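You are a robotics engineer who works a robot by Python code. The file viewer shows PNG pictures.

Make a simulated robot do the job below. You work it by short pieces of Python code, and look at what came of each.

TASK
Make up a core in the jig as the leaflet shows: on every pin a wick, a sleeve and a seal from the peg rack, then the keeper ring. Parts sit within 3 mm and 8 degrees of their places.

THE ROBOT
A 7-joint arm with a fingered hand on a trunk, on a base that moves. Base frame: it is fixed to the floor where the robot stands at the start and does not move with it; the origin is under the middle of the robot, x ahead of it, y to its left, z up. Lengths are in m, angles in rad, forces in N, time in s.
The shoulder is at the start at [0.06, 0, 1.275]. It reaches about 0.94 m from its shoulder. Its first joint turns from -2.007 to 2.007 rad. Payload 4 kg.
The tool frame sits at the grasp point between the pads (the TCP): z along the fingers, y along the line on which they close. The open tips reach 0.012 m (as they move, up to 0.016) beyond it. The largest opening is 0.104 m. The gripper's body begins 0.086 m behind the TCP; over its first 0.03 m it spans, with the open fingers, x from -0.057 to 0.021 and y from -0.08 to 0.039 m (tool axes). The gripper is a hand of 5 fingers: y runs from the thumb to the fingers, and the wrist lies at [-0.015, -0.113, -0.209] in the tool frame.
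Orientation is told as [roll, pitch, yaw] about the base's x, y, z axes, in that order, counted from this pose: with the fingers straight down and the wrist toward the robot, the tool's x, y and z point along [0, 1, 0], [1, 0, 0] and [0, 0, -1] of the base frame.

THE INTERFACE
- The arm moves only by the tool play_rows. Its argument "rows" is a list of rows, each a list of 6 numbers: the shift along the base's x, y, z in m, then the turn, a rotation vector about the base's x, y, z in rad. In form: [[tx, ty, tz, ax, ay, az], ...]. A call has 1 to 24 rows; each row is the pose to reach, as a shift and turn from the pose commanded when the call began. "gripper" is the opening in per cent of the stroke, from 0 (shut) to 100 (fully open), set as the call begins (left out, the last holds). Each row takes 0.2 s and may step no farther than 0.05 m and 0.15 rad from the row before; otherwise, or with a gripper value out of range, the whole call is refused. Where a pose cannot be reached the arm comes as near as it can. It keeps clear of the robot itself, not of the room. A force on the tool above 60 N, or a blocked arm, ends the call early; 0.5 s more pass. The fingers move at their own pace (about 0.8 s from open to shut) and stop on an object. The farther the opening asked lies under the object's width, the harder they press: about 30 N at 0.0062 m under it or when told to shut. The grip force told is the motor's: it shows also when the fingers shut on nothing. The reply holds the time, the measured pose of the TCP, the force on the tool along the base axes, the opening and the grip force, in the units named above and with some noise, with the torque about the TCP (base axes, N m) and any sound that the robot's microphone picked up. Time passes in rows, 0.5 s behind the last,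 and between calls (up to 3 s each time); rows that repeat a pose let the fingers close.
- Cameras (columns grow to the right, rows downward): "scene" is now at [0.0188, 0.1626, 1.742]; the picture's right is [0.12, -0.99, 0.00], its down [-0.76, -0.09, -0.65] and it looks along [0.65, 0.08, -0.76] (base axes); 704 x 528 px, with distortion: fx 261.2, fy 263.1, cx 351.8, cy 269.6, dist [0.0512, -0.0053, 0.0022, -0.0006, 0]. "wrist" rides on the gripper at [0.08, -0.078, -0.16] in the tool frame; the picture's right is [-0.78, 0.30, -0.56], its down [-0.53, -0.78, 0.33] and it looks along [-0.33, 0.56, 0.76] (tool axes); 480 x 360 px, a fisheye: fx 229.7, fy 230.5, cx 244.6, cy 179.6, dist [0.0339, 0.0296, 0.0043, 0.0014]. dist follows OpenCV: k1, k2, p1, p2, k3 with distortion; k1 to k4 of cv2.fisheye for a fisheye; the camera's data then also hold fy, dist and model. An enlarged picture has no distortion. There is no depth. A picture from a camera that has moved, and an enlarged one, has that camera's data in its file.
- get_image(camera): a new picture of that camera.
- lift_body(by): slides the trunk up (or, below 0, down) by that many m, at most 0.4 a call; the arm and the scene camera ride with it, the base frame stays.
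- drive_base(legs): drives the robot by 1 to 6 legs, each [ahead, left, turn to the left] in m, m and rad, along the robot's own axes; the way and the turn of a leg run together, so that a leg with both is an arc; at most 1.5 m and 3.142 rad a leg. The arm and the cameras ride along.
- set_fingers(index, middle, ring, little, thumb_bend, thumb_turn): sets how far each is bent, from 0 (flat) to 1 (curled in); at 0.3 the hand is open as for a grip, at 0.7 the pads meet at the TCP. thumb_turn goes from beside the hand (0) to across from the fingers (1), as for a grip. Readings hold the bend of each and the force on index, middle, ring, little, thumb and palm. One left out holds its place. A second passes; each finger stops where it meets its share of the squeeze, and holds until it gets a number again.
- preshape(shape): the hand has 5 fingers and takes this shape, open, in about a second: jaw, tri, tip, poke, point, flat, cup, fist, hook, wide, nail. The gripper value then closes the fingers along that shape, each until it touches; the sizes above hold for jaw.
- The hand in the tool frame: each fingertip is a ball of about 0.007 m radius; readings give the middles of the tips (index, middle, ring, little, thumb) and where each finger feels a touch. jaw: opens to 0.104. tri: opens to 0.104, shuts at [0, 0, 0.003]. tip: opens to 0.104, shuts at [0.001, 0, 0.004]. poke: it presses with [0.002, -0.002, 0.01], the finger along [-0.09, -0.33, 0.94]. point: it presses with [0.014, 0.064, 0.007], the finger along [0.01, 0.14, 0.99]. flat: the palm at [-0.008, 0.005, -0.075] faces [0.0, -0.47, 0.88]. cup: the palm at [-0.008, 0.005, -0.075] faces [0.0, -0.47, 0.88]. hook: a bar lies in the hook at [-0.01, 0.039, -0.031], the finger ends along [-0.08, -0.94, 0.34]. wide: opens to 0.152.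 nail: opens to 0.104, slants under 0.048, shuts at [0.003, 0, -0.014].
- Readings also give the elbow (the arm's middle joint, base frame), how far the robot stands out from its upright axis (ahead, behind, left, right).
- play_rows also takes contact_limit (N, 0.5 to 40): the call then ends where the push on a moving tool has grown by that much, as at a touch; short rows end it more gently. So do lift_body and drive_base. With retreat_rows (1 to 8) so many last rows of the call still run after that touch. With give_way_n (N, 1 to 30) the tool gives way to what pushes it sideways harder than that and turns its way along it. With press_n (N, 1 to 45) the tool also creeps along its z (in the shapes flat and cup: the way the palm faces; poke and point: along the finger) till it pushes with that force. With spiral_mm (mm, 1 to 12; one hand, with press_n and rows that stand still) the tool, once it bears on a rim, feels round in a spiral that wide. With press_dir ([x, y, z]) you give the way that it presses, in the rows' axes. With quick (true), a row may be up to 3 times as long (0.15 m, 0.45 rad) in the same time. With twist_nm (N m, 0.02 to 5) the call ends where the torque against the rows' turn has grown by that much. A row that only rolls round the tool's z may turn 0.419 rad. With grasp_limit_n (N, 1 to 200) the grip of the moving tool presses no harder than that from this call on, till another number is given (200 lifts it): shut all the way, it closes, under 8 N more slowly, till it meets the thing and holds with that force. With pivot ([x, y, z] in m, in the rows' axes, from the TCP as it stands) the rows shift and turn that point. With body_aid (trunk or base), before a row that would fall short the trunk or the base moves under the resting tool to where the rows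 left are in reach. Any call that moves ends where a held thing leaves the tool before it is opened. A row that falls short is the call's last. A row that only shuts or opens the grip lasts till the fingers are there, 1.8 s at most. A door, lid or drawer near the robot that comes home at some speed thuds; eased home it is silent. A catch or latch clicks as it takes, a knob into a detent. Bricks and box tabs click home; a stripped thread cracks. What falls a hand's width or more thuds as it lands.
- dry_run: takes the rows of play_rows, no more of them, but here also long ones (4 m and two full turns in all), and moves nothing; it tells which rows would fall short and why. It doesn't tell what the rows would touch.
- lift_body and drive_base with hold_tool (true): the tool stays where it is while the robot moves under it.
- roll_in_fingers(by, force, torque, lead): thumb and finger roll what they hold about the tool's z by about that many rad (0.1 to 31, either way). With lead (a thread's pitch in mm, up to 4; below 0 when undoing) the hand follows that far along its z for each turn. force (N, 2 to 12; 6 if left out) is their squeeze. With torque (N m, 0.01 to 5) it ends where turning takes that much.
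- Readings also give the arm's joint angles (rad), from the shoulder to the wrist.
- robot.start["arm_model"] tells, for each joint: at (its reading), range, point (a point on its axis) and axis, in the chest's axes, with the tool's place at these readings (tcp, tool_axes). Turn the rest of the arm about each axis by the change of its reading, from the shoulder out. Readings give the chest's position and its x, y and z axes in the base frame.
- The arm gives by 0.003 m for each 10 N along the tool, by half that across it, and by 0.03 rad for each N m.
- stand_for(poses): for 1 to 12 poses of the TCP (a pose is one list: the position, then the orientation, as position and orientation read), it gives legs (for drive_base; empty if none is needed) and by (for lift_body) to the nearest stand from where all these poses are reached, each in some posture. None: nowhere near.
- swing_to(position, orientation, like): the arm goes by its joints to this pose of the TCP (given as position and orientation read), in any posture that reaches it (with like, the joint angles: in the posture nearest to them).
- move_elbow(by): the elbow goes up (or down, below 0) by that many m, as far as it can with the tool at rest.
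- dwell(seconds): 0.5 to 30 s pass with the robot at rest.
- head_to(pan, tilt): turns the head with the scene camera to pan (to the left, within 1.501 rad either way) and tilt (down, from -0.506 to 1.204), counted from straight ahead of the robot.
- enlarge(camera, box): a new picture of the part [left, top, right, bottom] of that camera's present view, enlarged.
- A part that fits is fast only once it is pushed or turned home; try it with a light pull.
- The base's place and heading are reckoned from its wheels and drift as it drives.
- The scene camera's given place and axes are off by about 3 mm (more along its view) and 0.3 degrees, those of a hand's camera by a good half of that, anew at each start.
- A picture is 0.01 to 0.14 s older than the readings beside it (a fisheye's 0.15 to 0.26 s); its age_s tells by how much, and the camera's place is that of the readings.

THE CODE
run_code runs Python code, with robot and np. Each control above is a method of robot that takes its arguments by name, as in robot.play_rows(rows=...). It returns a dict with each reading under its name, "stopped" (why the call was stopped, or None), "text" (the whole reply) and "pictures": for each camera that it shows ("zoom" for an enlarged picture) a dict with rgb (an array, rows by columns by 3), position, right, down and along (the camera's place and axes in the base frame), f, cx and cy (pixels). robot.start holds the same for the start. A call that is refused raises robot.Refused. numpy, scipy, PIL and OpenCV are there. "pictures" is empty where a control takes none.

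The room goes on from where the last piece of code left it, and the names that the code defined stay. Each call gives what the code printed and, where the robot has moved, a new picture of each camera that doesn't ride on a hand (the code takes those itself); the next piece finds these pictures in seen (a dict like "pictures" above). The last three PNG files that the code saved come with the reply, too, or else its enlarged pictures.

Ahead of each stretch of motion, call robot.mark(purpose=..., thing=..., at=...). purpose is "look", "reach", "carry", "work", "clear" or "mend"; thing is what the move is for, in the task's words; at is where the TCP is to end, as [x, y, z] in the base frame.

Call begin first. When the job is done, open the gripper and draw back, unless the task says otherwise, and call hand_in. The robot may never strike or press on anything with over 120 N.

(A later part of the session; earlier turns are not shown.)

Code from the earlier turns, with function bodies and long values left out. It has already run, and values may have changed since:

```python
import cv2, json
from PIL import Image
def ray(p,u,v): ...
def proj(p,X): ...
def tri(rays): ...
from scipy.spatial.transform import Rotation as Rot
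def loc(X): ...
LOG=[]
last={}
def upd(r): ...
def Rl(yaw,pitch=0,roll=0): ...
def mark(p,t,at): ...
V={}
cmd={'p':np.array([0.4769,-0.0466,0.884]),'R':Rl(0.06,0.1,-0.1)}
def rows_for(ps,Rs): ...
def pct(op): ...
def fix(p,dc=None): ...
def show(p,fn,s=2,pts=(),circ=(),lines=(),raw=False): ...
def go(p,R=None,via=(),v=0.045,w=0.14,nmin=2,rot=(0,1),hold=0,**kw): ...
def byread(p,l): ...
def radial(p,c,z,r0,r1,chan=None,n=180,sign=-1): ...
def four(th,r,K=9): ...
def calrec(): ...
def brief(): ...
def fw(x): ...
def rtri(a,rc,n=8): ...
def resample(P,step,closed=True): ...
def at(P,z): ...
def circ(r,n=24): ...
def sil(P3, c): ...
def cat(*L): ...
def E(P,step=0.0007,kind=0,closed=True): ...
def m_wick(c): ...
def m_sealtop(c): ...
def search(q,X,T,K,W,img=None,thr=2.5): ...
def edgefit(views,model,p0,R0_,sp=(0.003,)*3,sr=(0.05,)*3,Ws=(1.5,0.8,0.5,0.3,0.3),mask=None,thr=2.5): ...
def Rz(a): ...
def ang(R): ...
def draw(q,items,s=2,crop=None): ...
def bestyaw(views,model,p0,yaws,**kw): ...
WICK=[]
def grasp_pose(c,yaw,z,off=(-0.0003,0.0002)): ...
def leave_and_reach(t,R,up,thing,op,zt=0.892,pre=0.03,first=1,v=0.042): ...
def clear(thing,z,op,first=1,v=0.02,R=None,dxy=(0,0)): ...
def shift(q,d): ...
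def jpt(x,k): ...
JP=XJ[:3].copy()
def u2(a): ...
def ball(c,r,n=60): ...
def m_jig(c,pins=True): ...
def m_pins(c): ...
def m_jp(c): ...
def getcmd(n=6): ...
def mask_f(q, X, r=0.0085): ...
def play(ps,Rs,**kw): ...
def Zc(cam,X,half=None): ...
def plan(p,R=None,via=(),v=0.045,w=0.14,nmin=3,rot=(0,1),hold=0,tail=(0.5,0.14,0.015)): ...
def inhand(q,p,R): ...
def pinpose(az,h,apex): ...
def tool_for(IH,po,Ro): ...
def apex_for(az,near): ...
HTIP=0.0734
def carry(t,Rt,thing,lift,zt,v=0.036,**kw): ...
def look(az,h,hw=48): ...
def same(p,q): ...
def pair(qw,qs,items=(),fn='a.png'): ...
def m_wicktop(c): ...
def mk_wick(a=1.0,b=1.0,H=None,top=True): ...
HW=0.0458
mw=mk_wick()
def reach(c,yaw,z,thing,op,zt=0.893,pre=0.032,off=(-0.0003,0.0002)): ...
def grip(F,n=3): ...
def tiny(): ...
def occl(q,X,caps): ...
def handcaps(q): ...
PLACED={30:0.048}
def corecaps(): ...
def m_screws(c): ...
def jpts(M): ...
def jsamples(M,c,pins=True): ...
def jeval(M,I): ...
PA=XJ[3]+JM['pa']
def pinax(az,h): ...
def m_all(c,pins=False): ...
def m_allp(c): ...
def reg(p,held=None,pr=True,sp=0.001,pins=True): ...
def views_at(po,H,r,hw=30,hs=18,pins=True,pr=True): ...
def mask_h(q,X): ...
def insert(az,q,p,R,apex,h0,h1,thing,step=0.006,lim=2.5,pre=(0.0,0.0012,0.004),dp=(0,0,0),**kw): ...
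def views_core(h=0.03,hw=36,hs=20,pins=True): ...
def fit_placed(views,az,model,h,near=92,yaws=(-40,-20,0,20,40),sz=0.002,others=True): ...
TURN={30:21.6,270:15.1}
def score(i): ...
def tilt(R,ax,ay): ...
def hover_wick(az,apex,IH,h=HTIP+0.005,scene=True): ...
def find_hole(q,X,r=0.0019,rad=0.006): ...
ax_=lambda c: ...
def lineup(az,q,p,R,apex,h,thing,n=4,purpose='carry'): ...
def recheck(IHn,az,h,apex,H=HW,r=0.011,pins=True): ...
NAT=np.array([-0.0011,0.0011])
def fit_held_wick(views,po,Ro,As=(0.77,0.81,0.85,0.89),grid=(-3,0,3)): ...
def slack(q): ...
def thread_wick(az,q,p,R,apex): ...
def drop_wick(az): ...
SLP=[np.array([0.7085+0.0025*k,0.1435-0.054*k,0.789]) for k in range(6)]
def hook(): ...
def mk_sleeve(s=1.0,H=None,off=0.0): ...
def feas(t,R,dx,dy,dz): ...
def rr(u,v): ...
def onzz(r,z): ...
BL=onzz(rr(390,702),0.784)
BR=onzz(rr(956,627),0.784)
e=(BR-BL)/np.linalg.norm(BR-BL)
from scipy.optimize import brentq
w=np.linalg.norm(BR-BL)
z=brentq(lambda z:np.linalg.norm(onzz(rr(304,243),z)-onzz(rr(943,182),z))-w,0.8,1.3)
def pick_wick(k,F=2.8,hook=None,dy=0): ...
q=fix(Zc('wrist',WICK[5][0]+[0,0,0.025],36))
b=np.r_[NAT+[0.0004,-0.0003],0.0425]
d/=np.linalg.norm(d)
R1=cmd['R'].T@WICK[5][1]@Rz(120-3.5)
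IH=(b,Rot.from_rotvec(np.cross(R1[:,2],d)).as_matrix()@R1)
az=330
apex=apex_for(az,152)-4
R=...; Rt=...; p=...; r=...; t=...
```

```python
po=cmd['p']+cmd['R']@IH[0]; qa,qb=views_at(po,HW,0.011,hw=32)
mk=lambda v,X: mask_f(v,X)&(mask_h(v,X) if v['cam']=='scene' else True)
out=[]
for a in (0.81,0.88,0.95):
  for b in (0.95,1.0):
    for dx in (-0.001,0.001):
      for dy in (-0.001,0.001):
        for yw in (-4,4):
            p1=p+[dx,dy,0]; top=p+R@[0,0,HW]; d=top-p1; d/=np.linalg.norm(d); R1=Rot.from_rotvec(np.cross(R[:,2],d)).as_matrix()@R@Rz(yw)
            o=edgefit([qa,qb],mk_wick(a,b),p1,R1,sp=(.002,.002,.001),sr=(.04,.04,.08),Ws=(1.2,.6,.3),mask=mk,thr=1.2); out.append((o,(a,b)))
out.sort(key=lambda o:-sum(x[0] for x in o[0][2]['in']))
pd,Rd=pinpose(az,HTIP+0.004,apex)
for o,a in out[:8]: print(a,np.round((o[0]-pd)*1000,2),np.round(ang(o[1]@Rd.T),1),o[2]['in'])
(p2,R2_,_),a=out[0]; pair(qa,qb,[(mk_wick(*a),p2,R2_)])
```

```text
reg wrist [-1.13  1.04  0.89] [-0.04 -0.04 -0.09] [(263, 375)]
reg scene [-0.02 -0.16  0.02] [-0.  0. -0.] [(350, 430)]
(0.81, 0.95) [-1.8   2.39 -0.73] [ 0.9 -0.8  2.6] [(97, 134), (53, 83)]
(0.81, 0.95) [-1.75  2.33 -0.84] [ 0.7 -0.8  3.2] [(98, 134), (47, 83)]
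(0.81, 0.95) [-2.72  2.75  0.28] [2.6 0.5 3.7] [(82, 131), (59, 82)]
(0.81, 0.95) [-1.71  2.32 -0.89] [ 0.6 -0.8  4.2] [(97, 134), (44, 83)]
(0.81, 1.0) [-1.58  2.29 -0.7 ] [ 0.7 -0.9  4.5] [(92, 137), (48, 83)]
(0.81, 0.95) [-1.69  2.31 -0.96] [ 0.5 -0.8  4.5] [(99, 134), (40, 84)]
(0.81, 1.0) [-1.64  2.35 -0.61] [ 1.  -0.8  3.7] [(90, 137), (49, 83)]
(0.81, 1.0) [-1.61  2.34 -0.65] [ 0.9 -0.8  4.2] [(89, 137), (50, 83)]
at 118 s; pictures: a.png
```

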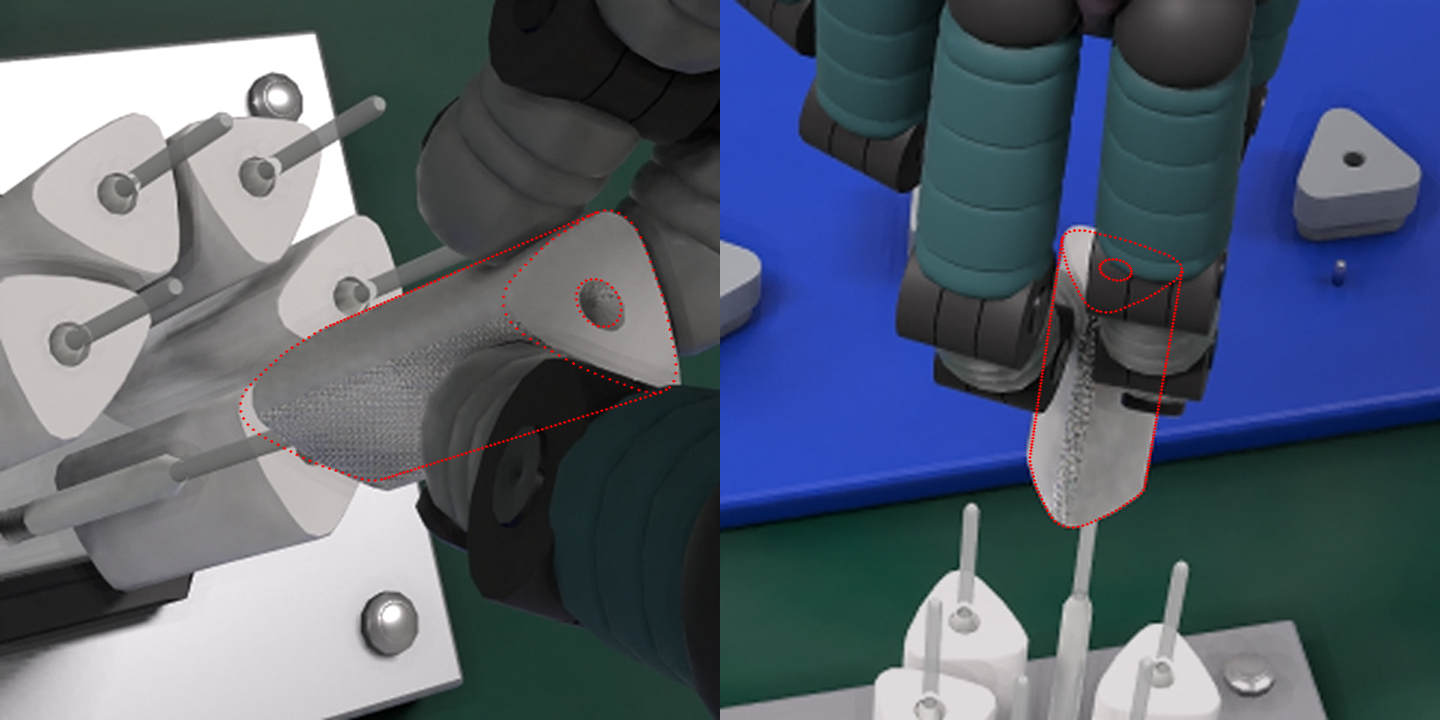

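```python
uv=proj(qa,p2)[0]+np.array([11,8])/1.5; pb,e=tri([ray(qa,*uv),ray(qb,*proj(qb,p2)[0])]); print(np.round((pb-pd)*1000,2),e)
top=p2+R2_@[0,0,HW]; out=[]
for a in (0.78,0.81,0.85):
  for b in (0.94,0.97,1.0):
    for yw in (-3,0,3):
        d=top-pb; d/=np.linalg.norm(d); R1=Rot.from_rotvec(np.cross(R2_[:,2],d)).as_matrix()@R2_@Rz(yw)
        out.append((edgefit([qa,qb],mk_wick(a,b),pb,R1,sp=(.001,.001,.001),sr=(.03,.03,.08),Ws=(.5,.4,.3),mask=mk,thr=1.2),(a,b)))
out.sort(key=lambda o:-sum(x[0] for x in o[0][2]['in']))
for o,a in out[:6]: print(a,np.round((o[0]-pd)*1000,2),np.round(ang(o[1]@Rd.T),1),o[2]['in'])
(p3,R3,_),a=out[0]; pair(qa,qb,[(mk_wick(*a),p3,R3)]); print(np.round(inhand(qa,p3,R3)[0]*1000,1),np.round(inhand(qa,p3+R3@[0,0,HW],R3)[0]*1000,1))
```

```text
[-1.32  2.8  -0.69] [0.0006495070036733883, 0.0006495070036733458]
(0.78, 0.97) [-1.77  2.39 -0.93] [ 0.7 -1.   5.5] [(96, 134), (71, 83)]
(0.81, 0.97) [-1.66  2.42 -0.84] [ 0.9 -0.9  4.2] [(102, 136), (65, 84)]
(0.81, 0.97) [-1.67  2.42 -0.84] [ 0.9 -0.9  4. ] [(98, 136), (67, 84)]
(0.81, 0.97) [-1.67  2.43 -0.83] [ 0.9 -0.9  4.1] [(101, 135), (64, 84)]
(0.78, 0.97) [-1.84  2.46 -0.84] [ 0.9 -0.9  4.8] [(92, 134), (72, 83)]
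(0.78, 1.0) [-1.77  2.62 -0.81] [ 0.9 -0.9  6.3] [(102, 136), (47, 84)]
[-1.5  2.  44.4] [-1.   2.5 -1.4]
at 118 s; pictures: a.png
```

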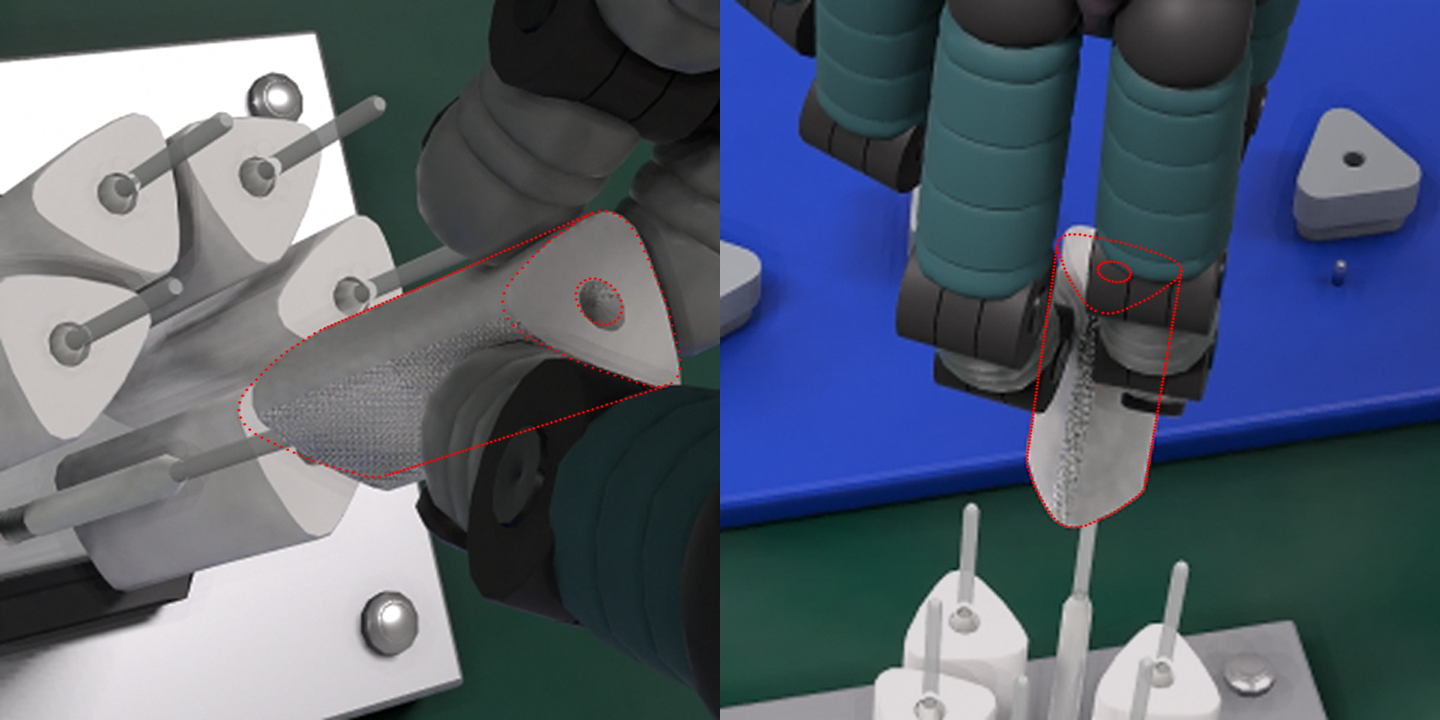

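```python
pm=pd+np.array([-0.00155,0.00265,0.0003]); top=qa['tcp']+qa['R']@np.array([-0.0008,0.0014,-0.0027]); d=top-pm; d/=np.linalg.norm(d)
Rm=Rot.from_rotvec(np.cross(R3[:,2],d)).as_matrix()@R3@Rz(-1); print(np.round(ang(Rm@Rd.T),1))
ok=thread_wick(az,qa,pm,Rm,apex); print(ok)
if ok: drop_wick(az)
```

```text
[ 2.1 -0.4  4.5]
t 120.2 tcp [ 0.5113 -0.0123  0.8874] [140.95  -0.74   1.6 ] err [-0.9 -0.1  0.3] F [-0.4  0.7  1.5] open 0.0041 ff [1.5, 2.0, 3.2]
  > touch: [[0.0039, 0.0053, 0.0041], [-0.0041, 0.0075, 0.0034], -, -, [-0.0005, -0.0032, 0.0025]]
true-cmd [-1.4  0.3  0.9] top moved in picture 1.1 foot height 46.5
True
t 122.1 tcp [ 0.5114 -0.0114  0.8913] [141.    -0.8    1.66] err [-0.8  0.8  0.2] F [-0.7  0.4 -0.6] open 0.0235 ff [0.0, 0.0, 0.1]
pin 30 off [ 0.33  0.04 -0.09] turn [-0.6  0.1 20.9] [(113, 153), (100, 153)]
pin 270 off [ 0.15 -0.2  -0.21] turn [ 0.2  0.5 15.1] [(192, 265), (122, 197)]
pin 150 off [ 0.14 -0.05 -0.06] turn [-0.  -0.1 23. ] [(116, 145), (167, 267)]
pin 210 off [ 0.06 -0.03 -0.08] turn [-0.1  0.2 -4.8] [(161, 214), (161, 272)]
pin 90 off [ 0.17  0.05 -0.01] turn [ 0.  -0.3  1.9] [(71, 157), (167, 219)]
pin 330 off [ 0.27 -0.07 -0.22] turn [ -0.2  -0.3 -12.4] [(174, 270), (80, 143)]
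at 122 s; pictures: scene, b.png, a.png
```

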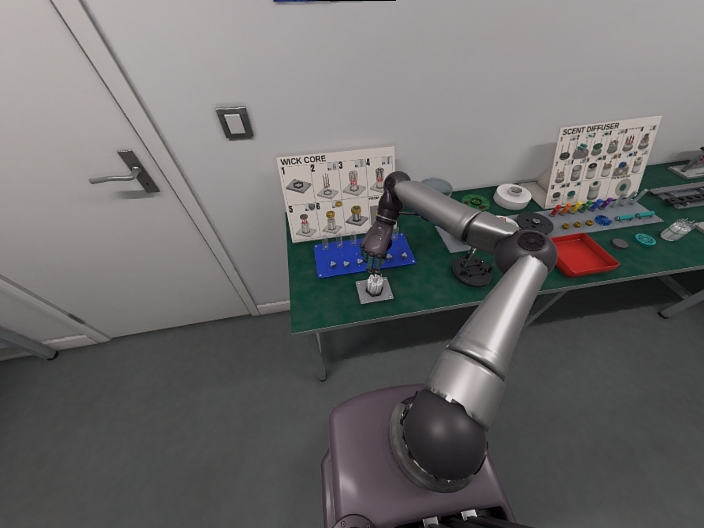

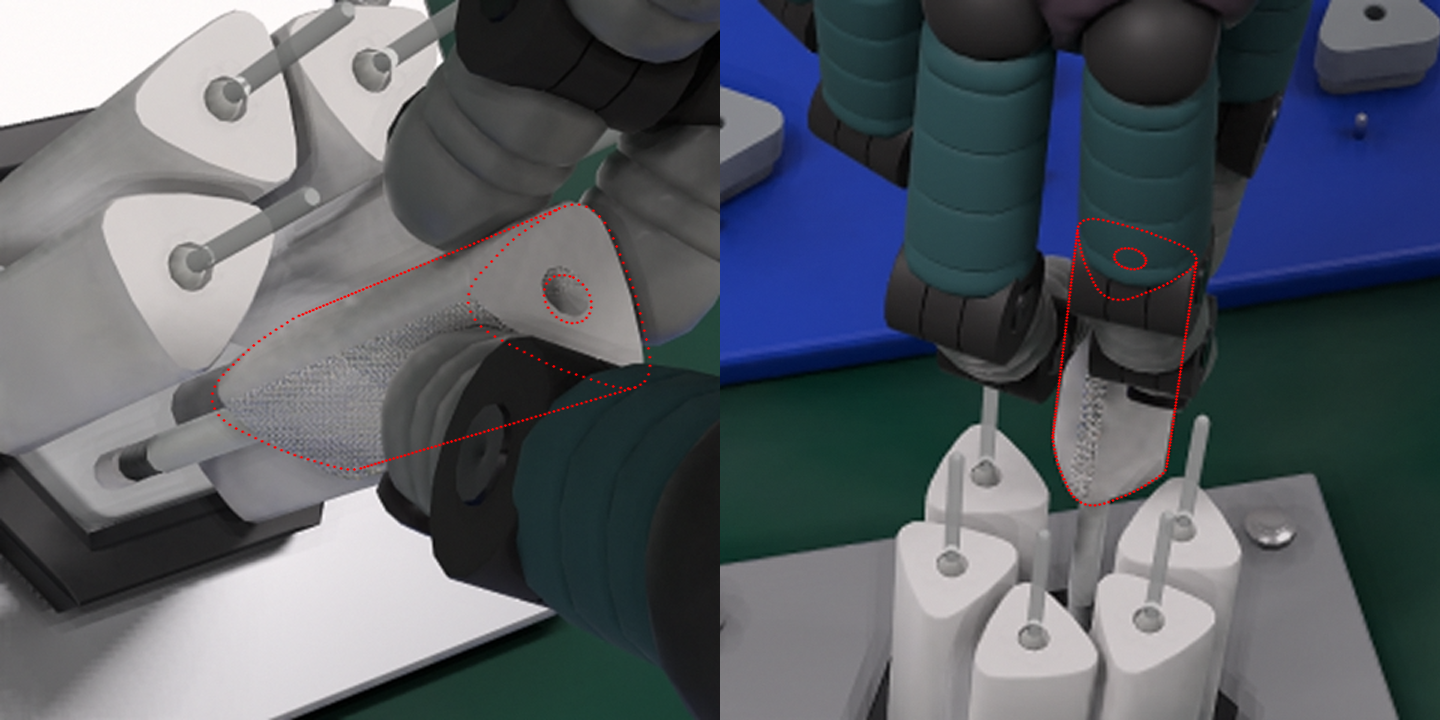

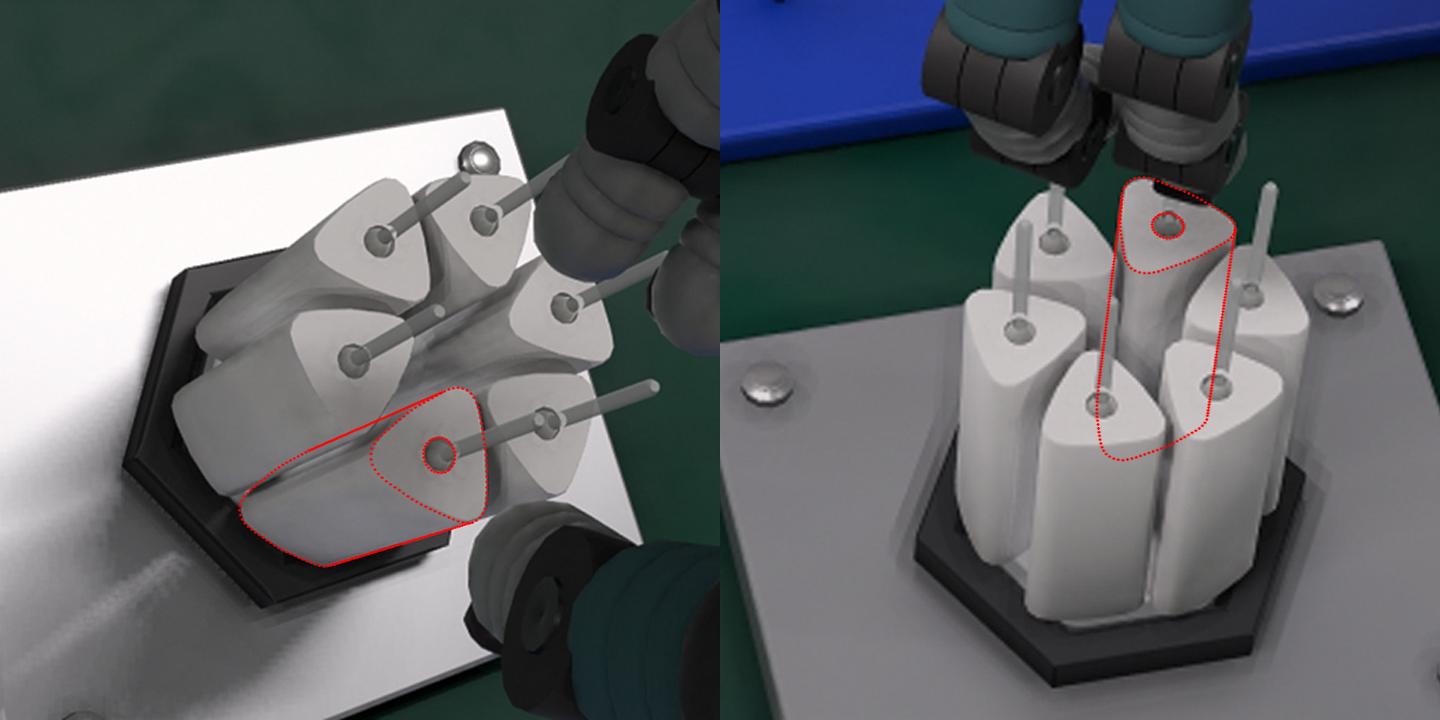

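```python
for L in LOG[:30]:
    s=[l for l in L.get('text','').split('\n') if any(w in l for w in ('sound','heard','snap','sank','went'))]
    print(L['time_s'],np.round(loc(L['position']),4),L['ft_force'],L['opening'],L.get('stopped'),s)
show(V['above'],'a.png',1.6)
qs=Zc('scene',JP+[-0.01,0,0.003],9); qw=Zc('wrist',JP+[0.01,-0.015,0.003],14)
Image.fromarray(np.hstack([cv2.resize(qs['rgb'][:,88:616],(720,720),interpolation=cv2.INTER_CUBIC),cv2.resize(qw['rgb'],(720,720),interpolation=cv2.INTER_CUBIC)])).save('b.png')
```

```text
7.7 [ 0.4771 -0.0466  0.884 ] [0.4, -0.1, 0.0] 0.1036 None []
8.6 [ 0.4767 -0.0466  0.884 ] [0.5, -1.4, 0.1] 0.0975 None []
18.9 [0.6918 0.2329 0.8952] [-0.1, -0.3, 0.2] 0.0553 None []
20.2 [0.6935 0.2392 0.8546] [-0.4, 0.6, -0.3] 0.0553 None []
22.3 [0.6934 0.2391 0.8544] [-1.1, 0.4, -0.4] 0.0087 stopped in row 1: the held thing left the tool; the commanded pose is now the measured one []
23.2 [0.6934 0.2391 0.8544] [-0.6, -0.4, 0.0] 0.0 None []
26.1 [0.6948 0.2403 0.8882] [0.7, 0.0, 0.5] 0.0 None []
27.1 [0.6948 0.2403 0.8881] [0.4, -0.5, 0.1] 0.0946 None []
29.4 [0.7055 0.2405 0.8334] [-1.3, -0.6, 0.3] 0.0498 None []
31.5 [0.7054 0.2406 0.8334] [0.5, 0.4, 0.4] 0.0276 None []
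32.3 [0.7054 0.2406 0.8333] [0.7, 0.1, -1.0] 0.0242 None []
37.0 [ 0.4938 -0.0052  0.8577] [0.0, -0.5, 0.5] 0.0243 None []
39.3 [ 0.4954 -0.0065  0.8448] [-0.7, -0.1, 0.6] 0.0243 stopped in row 8: the force on the tool changed by as much as was asked; the commanded pose now lies on the row's line, as far along as the tool got ['heard: snap']
40.3 [ 0.4948 -0.006   0.8461] [1.1, -1.5, -3.0] 0.0243 None []
42.5 [ 0.4948 -0.0062  0.8902] [0.3, 1.1, -0.5] 0.0398 None []
45.9 [0.6504 0.1384 0.8322] [0.7, 0.5, 0.4] 0.0295 None []
47.4 [0.6535 0.1403 0.8308] [-0.3, -0.4, -0.5] 0.0101 None []
51.1 [0.5098 0.0089 0.9184] [0.3, 0.0, -0.8] 0.0061 None []
53.4 [0.5085 0.0081 0.8863] [-0.2, -1.2, 1.6] 0.005 None []
55.1 [0.5084 0.0077 0.8868] [0.0, 0.1, 0.2] 0.0267 None []
58.0 [0.6567 0.0878 0.8327] [-0.5, 0.8, -0.1] 0.0265 None []
59.4 [0.657  0.086  0.8332] [-0.3, 0.0, -0.2] 0.0071 None []
63.5 [0.4764 0.007  0.919 ] [0.3, -0.5, -0.7] 0.0071 None []
65.9 [0.4797 0.0065 0.8846] [0.8, 0.0, -0.1] 0.0072 None []
66.8 [0.4796 0.0059 0.8845] [-0.1, 0.1, 0.1] 0.0048 None []
68.9 [ 0.4929 -0.0201  0.8888] [0.0, 0.0, 0.1] 0.005 None []
70.9 [ 0.4938 -0.0222  0.8774] [0.2, -0.4, 0.1] 0.005 None []
71.7 [ 0.4934 -0.0223  0.8772] [0.1, -0.5, 0.9] 0.0049 None []
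73.0 [ 0.494  -0.0225  0.8772] [0.7, 1.1, 1.2] 0.0102 None []
74.3 [ 0.4936 -0.0219  0.8778] [0.7, 0.1, 0.1] 0.0199 None []
at 122 s; pictures: a.png, b.png
```

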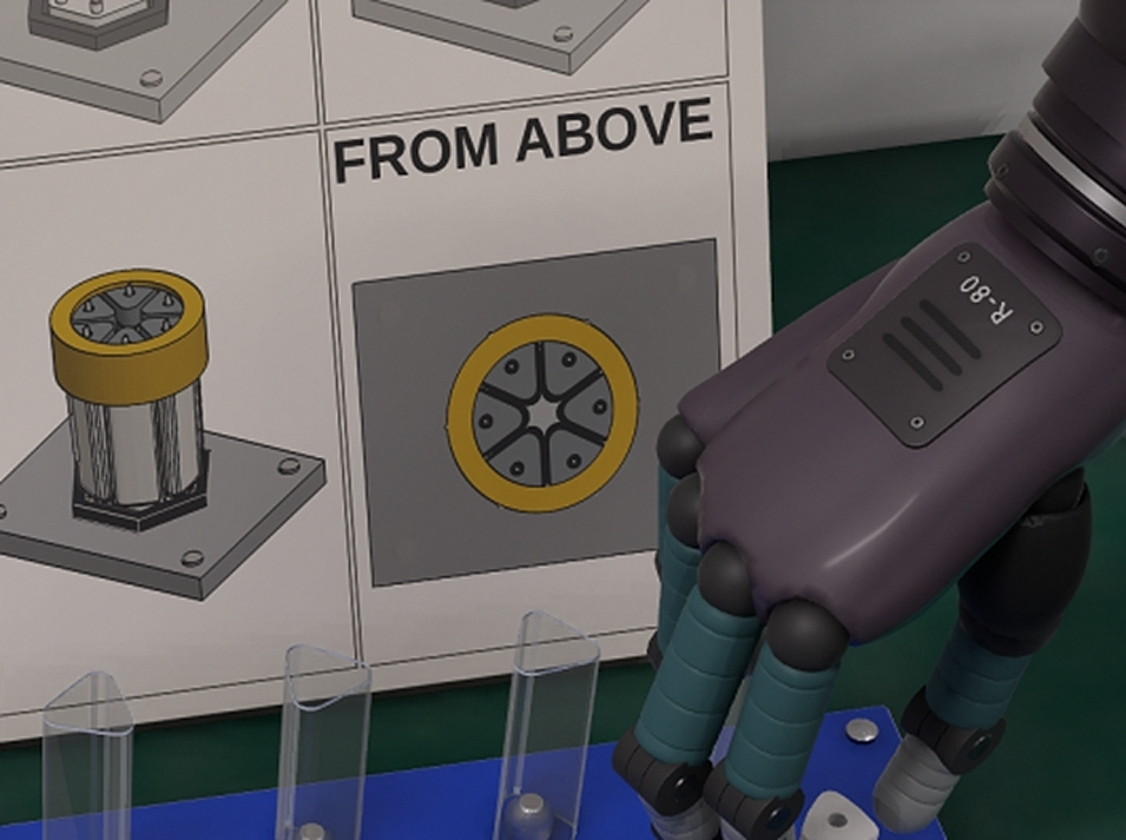

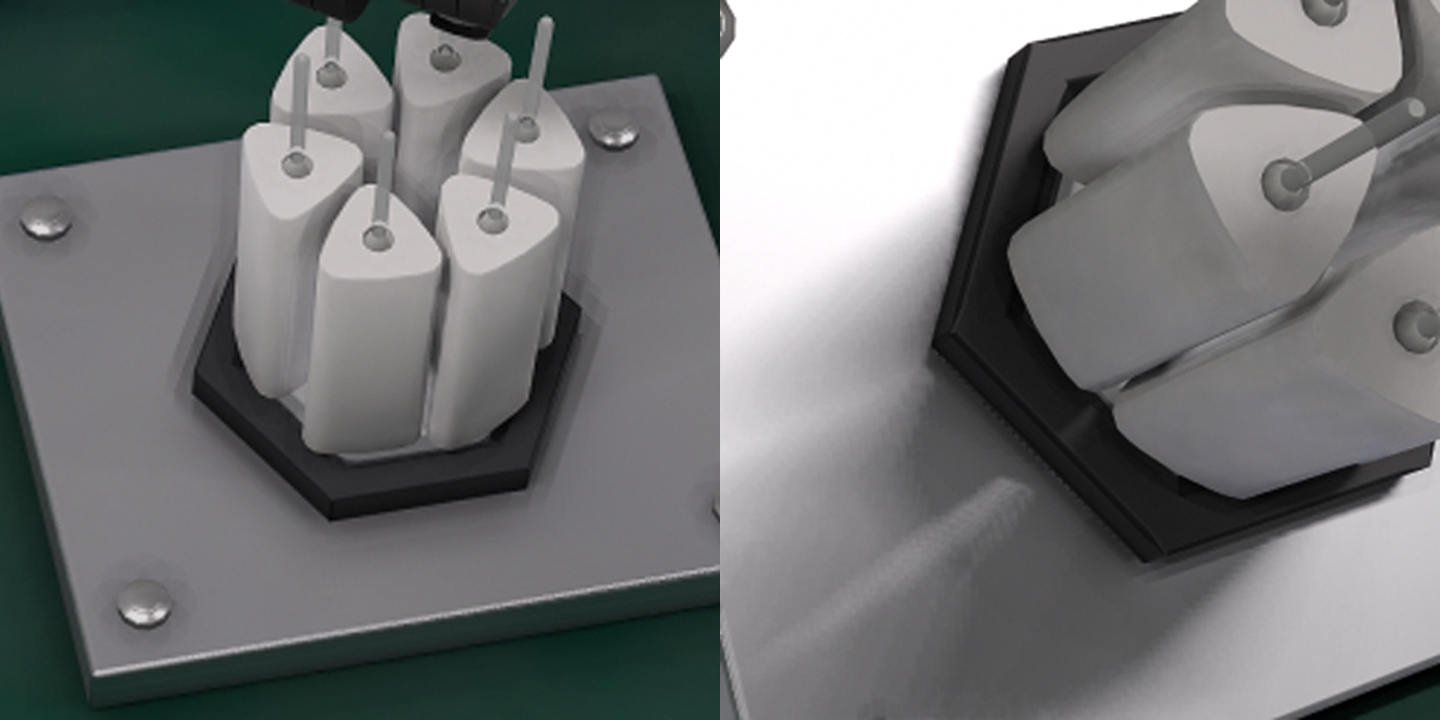

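```python
for L in LOG[:10]: print(L['time_s'],L['shape'],L['opening'],L['bend'],L['fingertips'])
C0=(pinax(30,0.045)+pinax(210,0.045))/2; print(C0,[np.round(pinax(a,0.045)-C0,4) for a in (30,90,150)],PA)
for yaw in (154,94,34):
    ps,Rs=plan(np.r_[C0[:2],0.846],Rl(yaw),w=0.149); print(yaw,len(ps),robot.dry_run(rows=rows_for(ps,Rs))['text'][:60])
k=[k for k in V if k.startswith('C_') or k.startswith('D_') or k.startswith('E_')]; print(k)
Image.fromarray(np.hstack([cv2.resize(V[k]['rgb'],(704,528)) for k in ('C_s','D_s')])).save('a.png')
```

```text
7.7 jaw 0.1036 [0.3, 0.3, 0.3, 0.3, 0.3, 0.97] [[0.0055, 0.058, 0.0028], [-0.0105, 0.0593, 0.0044], [-0.0277, 0.0595, 0.0002], [-0.0431, 0.0569, -0.0194], [0.0001, -0.0588, 0.0025]]
8.6 tip 0.0975 [0.31, 0.9, 0.92, 0.92, 0.3, 0.97] [[0.0005, 0.0581, 0.0021], [-0.0089, -0.0032, -0.0424], [-0.0252, -0.0087, -0.0505], [-0.0357, -0.0088, -0.0564], [0.0001, -0.0588, 0.0025]]
18.9 tip 0.0553 [0.48, 0.93, 0.95, 0.96, 0.49, 1.0] [[-0.0008, 0.0352, 0.0041], [-0.0087, -0.0046, -0.0467], [-0.0244, -0.0067, -0.0551], [-0.0359, -0.0078, -0.0621], [0.0, -0.0358, 0.0029]]
20.2 tip 0.0553 [0.48, 0.93, 0.95, 0.96, 0.49, 1.0] [[-0.0008, 0.0352, 0.0041], [-0.0087, -0.0046, -0.0467], [-0.0244, -0.0067, -0.0551], [-0.0359, -0.0078, -0.0621], [0.0, -0.0358, 0.0029]]
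22.3 tip 0.0087 [0.66, 0.93, 0.95, 0.96, 0.65, 1.0] [[0.0011, 0.0112, 0.0055], [-0.0087, -0.0046, -0.0467], [-0.0252, -0.0063, -0.056], [-0.0366, -0.0078, -0.0616], [-0.0001, -0.0139, 0.0035]]
23.2 tip 0.0 [0.71, 0.94, 0.97, 0.98, 0.68, 1.0] [[0.0019, 0.0019, 0.0028], [-0.0094, -0.0042, -0.05], [-0.0251, -0.0069, -0.0575], [-0.0362, -0.0077, -0.0639], [0.0, -0.008, 0.0028]]
26.1 tip 0.0 [0.7, 0.99, 1.0, 1.0, 0.7, 1.0] [[0.0018, 0.0004, 0.0033], [-0.0093, -0.0025, -0.0547], [-0.0256, -0.0057, -0.0629], [-0.036, -0.0064, -0.0678], [-0.0011, -0.0056, 0.003]]
27.1 tri 0.0946 [0.33, 0.33, 0.95, 0.96, 0.34, 0.98] [[0.0079, 0.056, 0.0047], [-0.0083, 0.0552, 0.0042], [-0.0249, -0.0074, -0.0552], [-0.0371, -0.0079, -0.0624], [0.0002, -0.0563, 0.0032]]
29.4 tri 0.0498 [0.51, 0.51, 0.95, 0.96, 0.5, 1.0] [[0.0078, 0.0318, 0.0039], [-0.0095, 0.0319, 0.0035], [-0.0249, -0.0074, -0.0552], [-0.0363, -0.0075, -0.0622], [0.0, -0.0337, 0.0027]]
31.5 tri 0.0276 [0.59, 0.6, 0.98, 0.99, 0.58, 1.0] [[0.0092, 0.0196, 0.0034], [-0.0094, 0.0196, 0.0039], [-0.025, -0.0056, -0.0582], [-0.0354, -0.0069, -0.0659], [-0.0002, -0.0211, 0.0021]]
[ 0.4948 -0.0015  0.8433] [array([0.0143, 0.009 , 0.    ]), array([-0.0007,  0.0169,  0.    ]), array([-0.015 ,  0.0079,  0.    ])] 2.2439579462659616
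154 4 every row is in reach
fingertips at the last pose, as now be
94 9 every row is in reach
fingertips at the last pose, as now be
34 16 every row is in reach
fingertips at the last pose, as now be
['C_base', 'C_s', 'C_base2', 'C_s2', 'D_base', 'D_s', 'E_base', 'E_s']
at 122 s; pictures: scene, a.png
```

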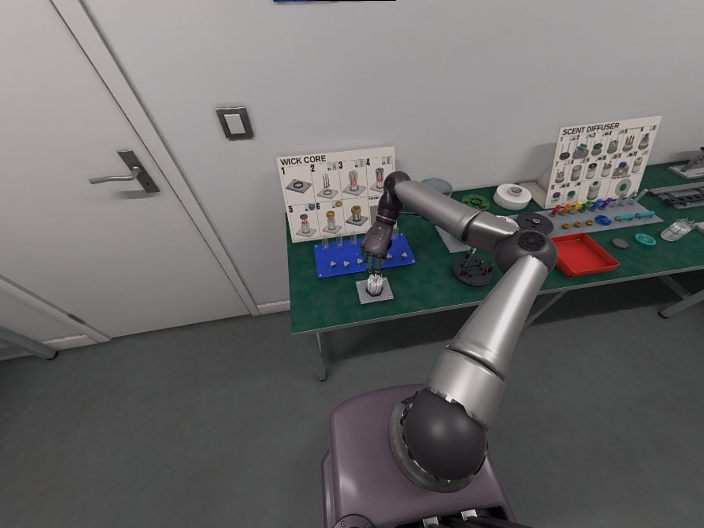

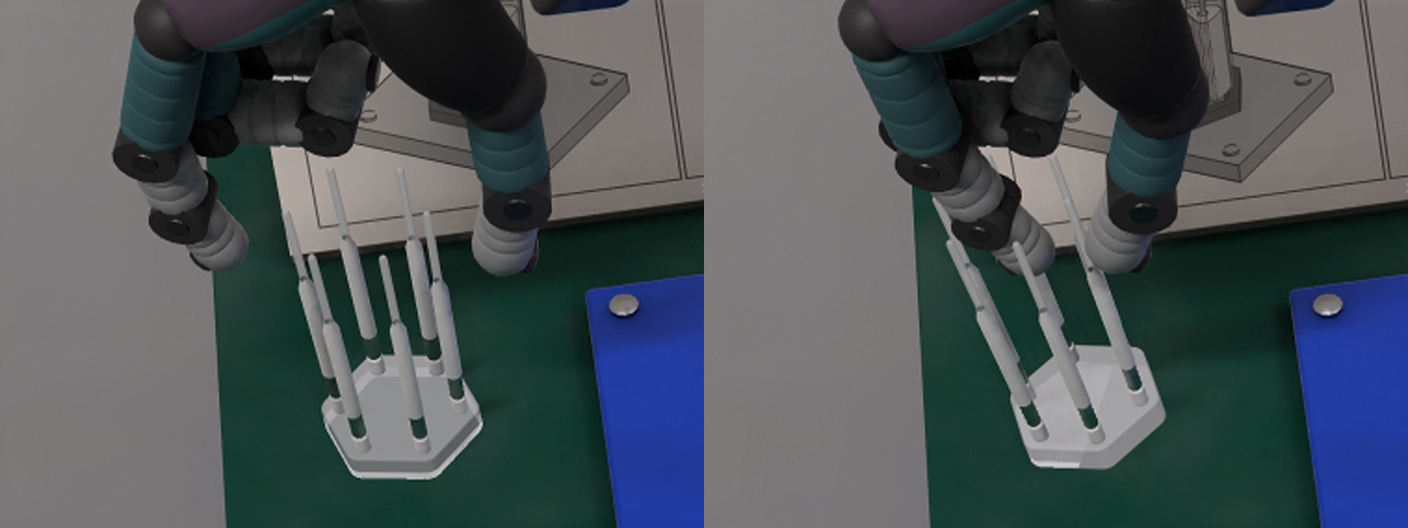

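```python
def turns(azs=(30,90,150,210,270,330),fn='a.png',scene=True,model=None,pr=False,h=0.0016):
    qa,qb=views_core(h=0.04,hw=40); it=[]; model=model or mw
    for a in azs:
        pd,Rd=pinpose(a,h,apex_for(a,92))
        def mk(q,X): return occl(q,X,handcaps(q)+[(pinax(b,0.003),pinax(b,hh-0.003),0.0075) for b,hh in PLACED.items() if b!=a])
        out=[edgefit([qa,qb] if scene else [qa],model,pd,Rd@Rz(y),sp=(.0005,.0005,.0005),sr=(.03,.03,.3),Ws=(2,1,.5,.3,.3),thr=1.5,mask=mk) for y in (-15,0,15,28)]
        p,R,i=max(out,key=lambda o:sum(x[0] for x in o[2]['in'])); TURN[a]=ang(Rd.T@R)[2]; it.append((model,p,R))
        print('pin',a,'turn',np.round(ang(Rd.T@R),1),'off',np.round((p-pd)*1000,1),i['in'])
    pair(qa,qb,it,fn); return qa,qb
def pinch_pose(az,tA,tB,z=0.847,rho=0.031):
    vA,vB=0.0068*np.radians(tA),0.0068*np.radians(tB)
    xi,xt=vA+0.0006,-vB; R=Rl(az+PA+np.degrees((xi-xt)/2/rho))
    return np.r_[C0[:2],z]+Rl(az+PA)[:,0]*(xi+xt)/2,R
mark('reach','wick',np.r_[C0[:2],0.847])
upd(robot.preshape(shape='tip')); brief()
t,R_=pinch_pose(150,23,-12.4); x=R_[:,0]
go(t,R_,via=[t+x*0.002+[0,0,0.034],t+x*0.0015+[0,0,0.012]],v=0.02,rot=(0,0.6),gripper=pct(0.060),contact_limit=3)
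print(last['fingertips'])
qa,qb=turns((150,330)); print('true-cmd',np.round((qa['tcp']-cmd['p'])*1000,1))
```

```text
t 123.0 tcp [ 0.5114 -0.0114  0.8913] [141.    -0.8    1.66] err [-0.8  0.8  0.2] F [-0.8  0.9 -1.1] open 0.0987 ff [0.1, 0.1, 0.0]
t 125.8 tcp [ 0.4934 -0.0038  0.846 ] [153.91   0.23   0.  ] err [-0.3 -0.2 -1. ] F [ 0.1  0.7 -0.9] open 0.0604 ff [0.1, 0.0, 0.1]
[[0.0005, 0.0359, 0.0041], [-0.0088, -0.0035, -0.0463], [-0.0246, -0.007, -0.055], [-0.0359, -0.0086, -0.0615], [0.0002, -0.0384, 0.0034]]
pin 150 turn [-0.1 -0.3 22.7] off [ 0.2 -0.1 -0.2] [(119, 153), (35, 61)]
pin 330 turn [  0.2  -0.9 -15.3] off [ 0.6  0.1 -0.1] [(136, 217), (6, 27)]
true-cmd [-1.4 -0.   1.5]
at 126 s; pictures: scene, a.png
```

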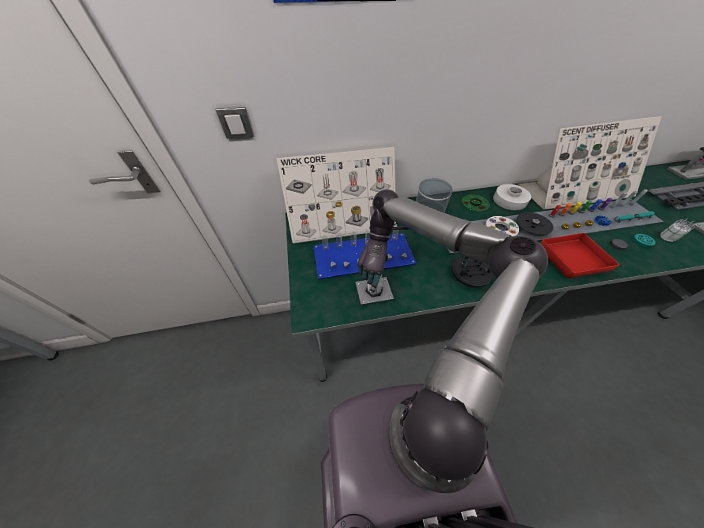

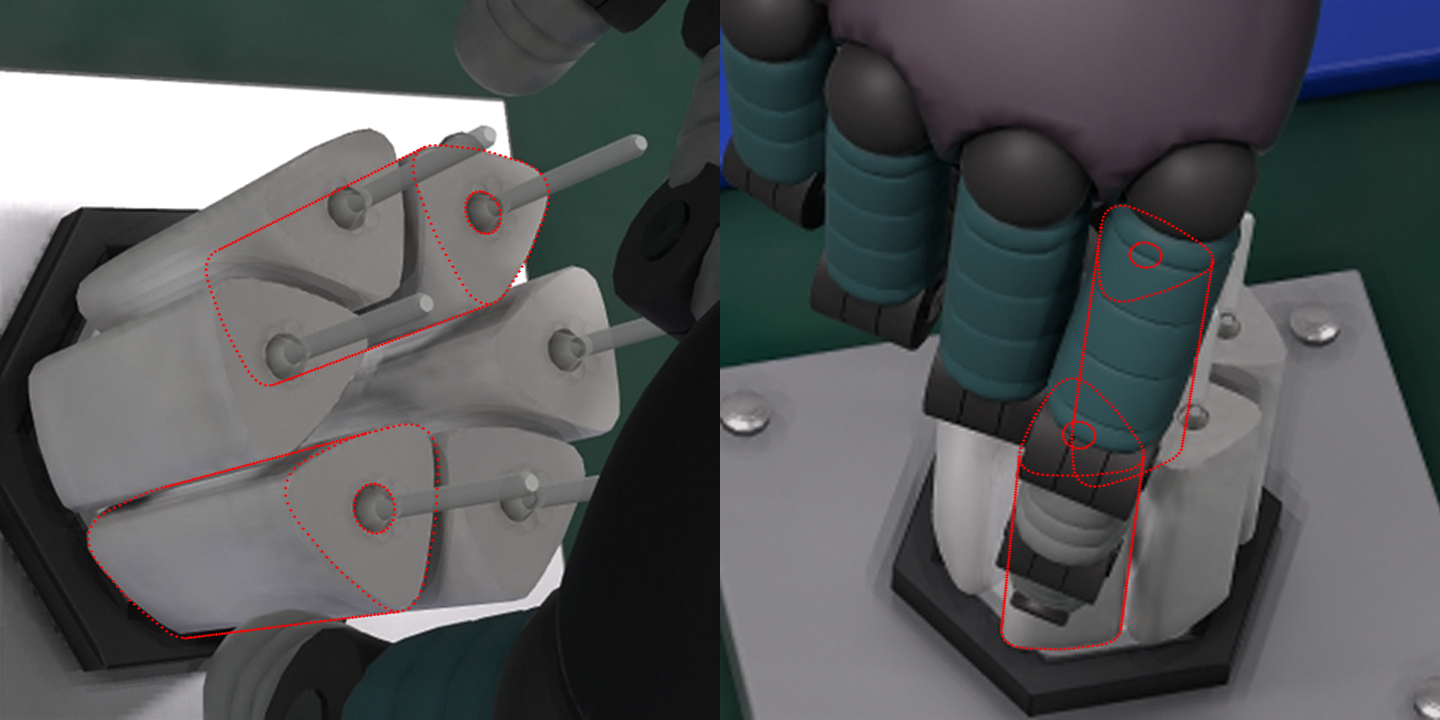

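```python
mark('work','wick',cmd['p'])
play([cmd['p']]*2,[cmd['R']]*2,gripper=pct(0.040),grasp_limit_n=1)
print(last['fingertips'])
qa,qb=turns((150,330),scene=False); print('true-cmd',np.round((qa['tcp']-cmd['p'])*1000,1))
```

```text
t 127.4 tcp [ 0.4936 -0.004   0.8459] [153.91   0.29   0.  ] err [-0.1 -0.3 -1.1] F [ 0.5 -0.3 -0.2] open 0.0438 ff [0.4, 0.0, 1.1]
  > touch: [[-0.0016, 0.0216, 0.0041], -, -, -, [-0.0004, -0.024, 0.0042]]
[[0.0002, 0.0276, 0.0034], [-0.0085, -0.004, -0.0496], [-0.0241, -0.0074, -0.0566], [-0.0355, -0.0072, -0.0627], [0.0003, -0.0307, 0.0035]]
pin 150 turn [ 0.2 -0.  21.3] off [-0.  -0.2 -0.3] [(108, 151)]
pin 330 turn [  0.8  -1.  -14. ] off [0.5 0.6 0.1] [(128, 179)]
true-cmd [-1.   0.3  0.2]
at 127 s; pictures: scene, a.png
```

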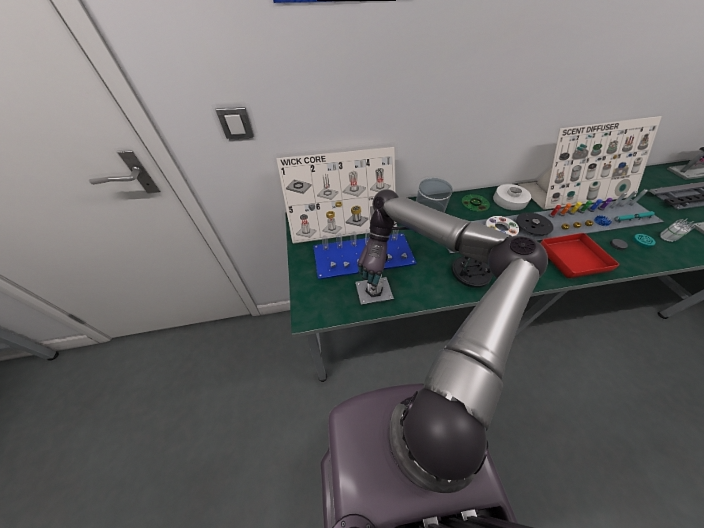

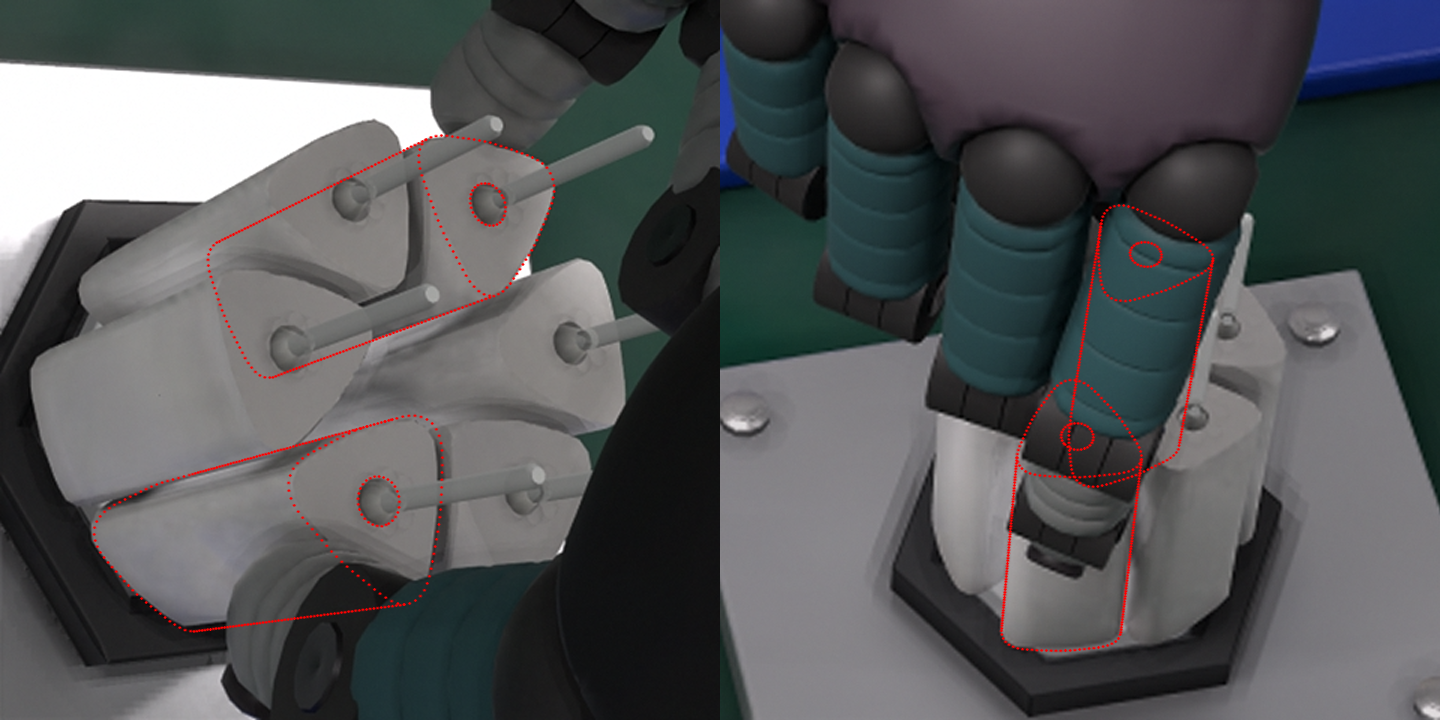

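```python
def roll(az,dA,dB,n=4,g=1.0,**kw):
    vA,vB=g*0.0068*np.radians(dA),g*0.0068*np.radians(dB)
    d=Rl(az+PA)[:,0]*(vA-vB)/2; al=np.degrees((vA+vB)/2/0.0236)
    s=list(np.linspace(0,1,n)[1:])+[1]
    mark('work','wick',cmd['p']+d)
    return play([cmd['p']+d*x for x in s],[Rz(al*x)@cmd['R'] for x in s],**kw)
roll(150,-22,14); print(last['fingertips'][0],last['fingertips'][4])
qa,qb=turns((150,330),scene=False); print('true-cmd',np.round((qa['tcp']-cmd['p'])*1000,1))
```

```text
t 128.5 tcp [0.495  0.     0.8469] [152.88   0.17   0.23] err [ 0.4  1.7 -0.1] F [-1.3 -0.6  0.6] open 0.044 ff [0.8, 0.1, 0.9]
  > touch: [[-0.0006, 0.0219, 0.0039], -, -, -, [0.001, -0.0243, 0.0031]]
[-0.0007, 0.0292, 0.0043] [0.0003, -0.0307, 0.0035]
pin 150 turn [-0.5  0.1  1.7] off [ 0.4  0.  -0.4] [(97, 154)]
pin 330 turn [ 0.9 -0.  -0.9] off [-0.2  0.5  0.2] [(103, 178)]
true-cmd [-0.5  0.3  0. ]
at 129 s; pictures: scene, a.png
```

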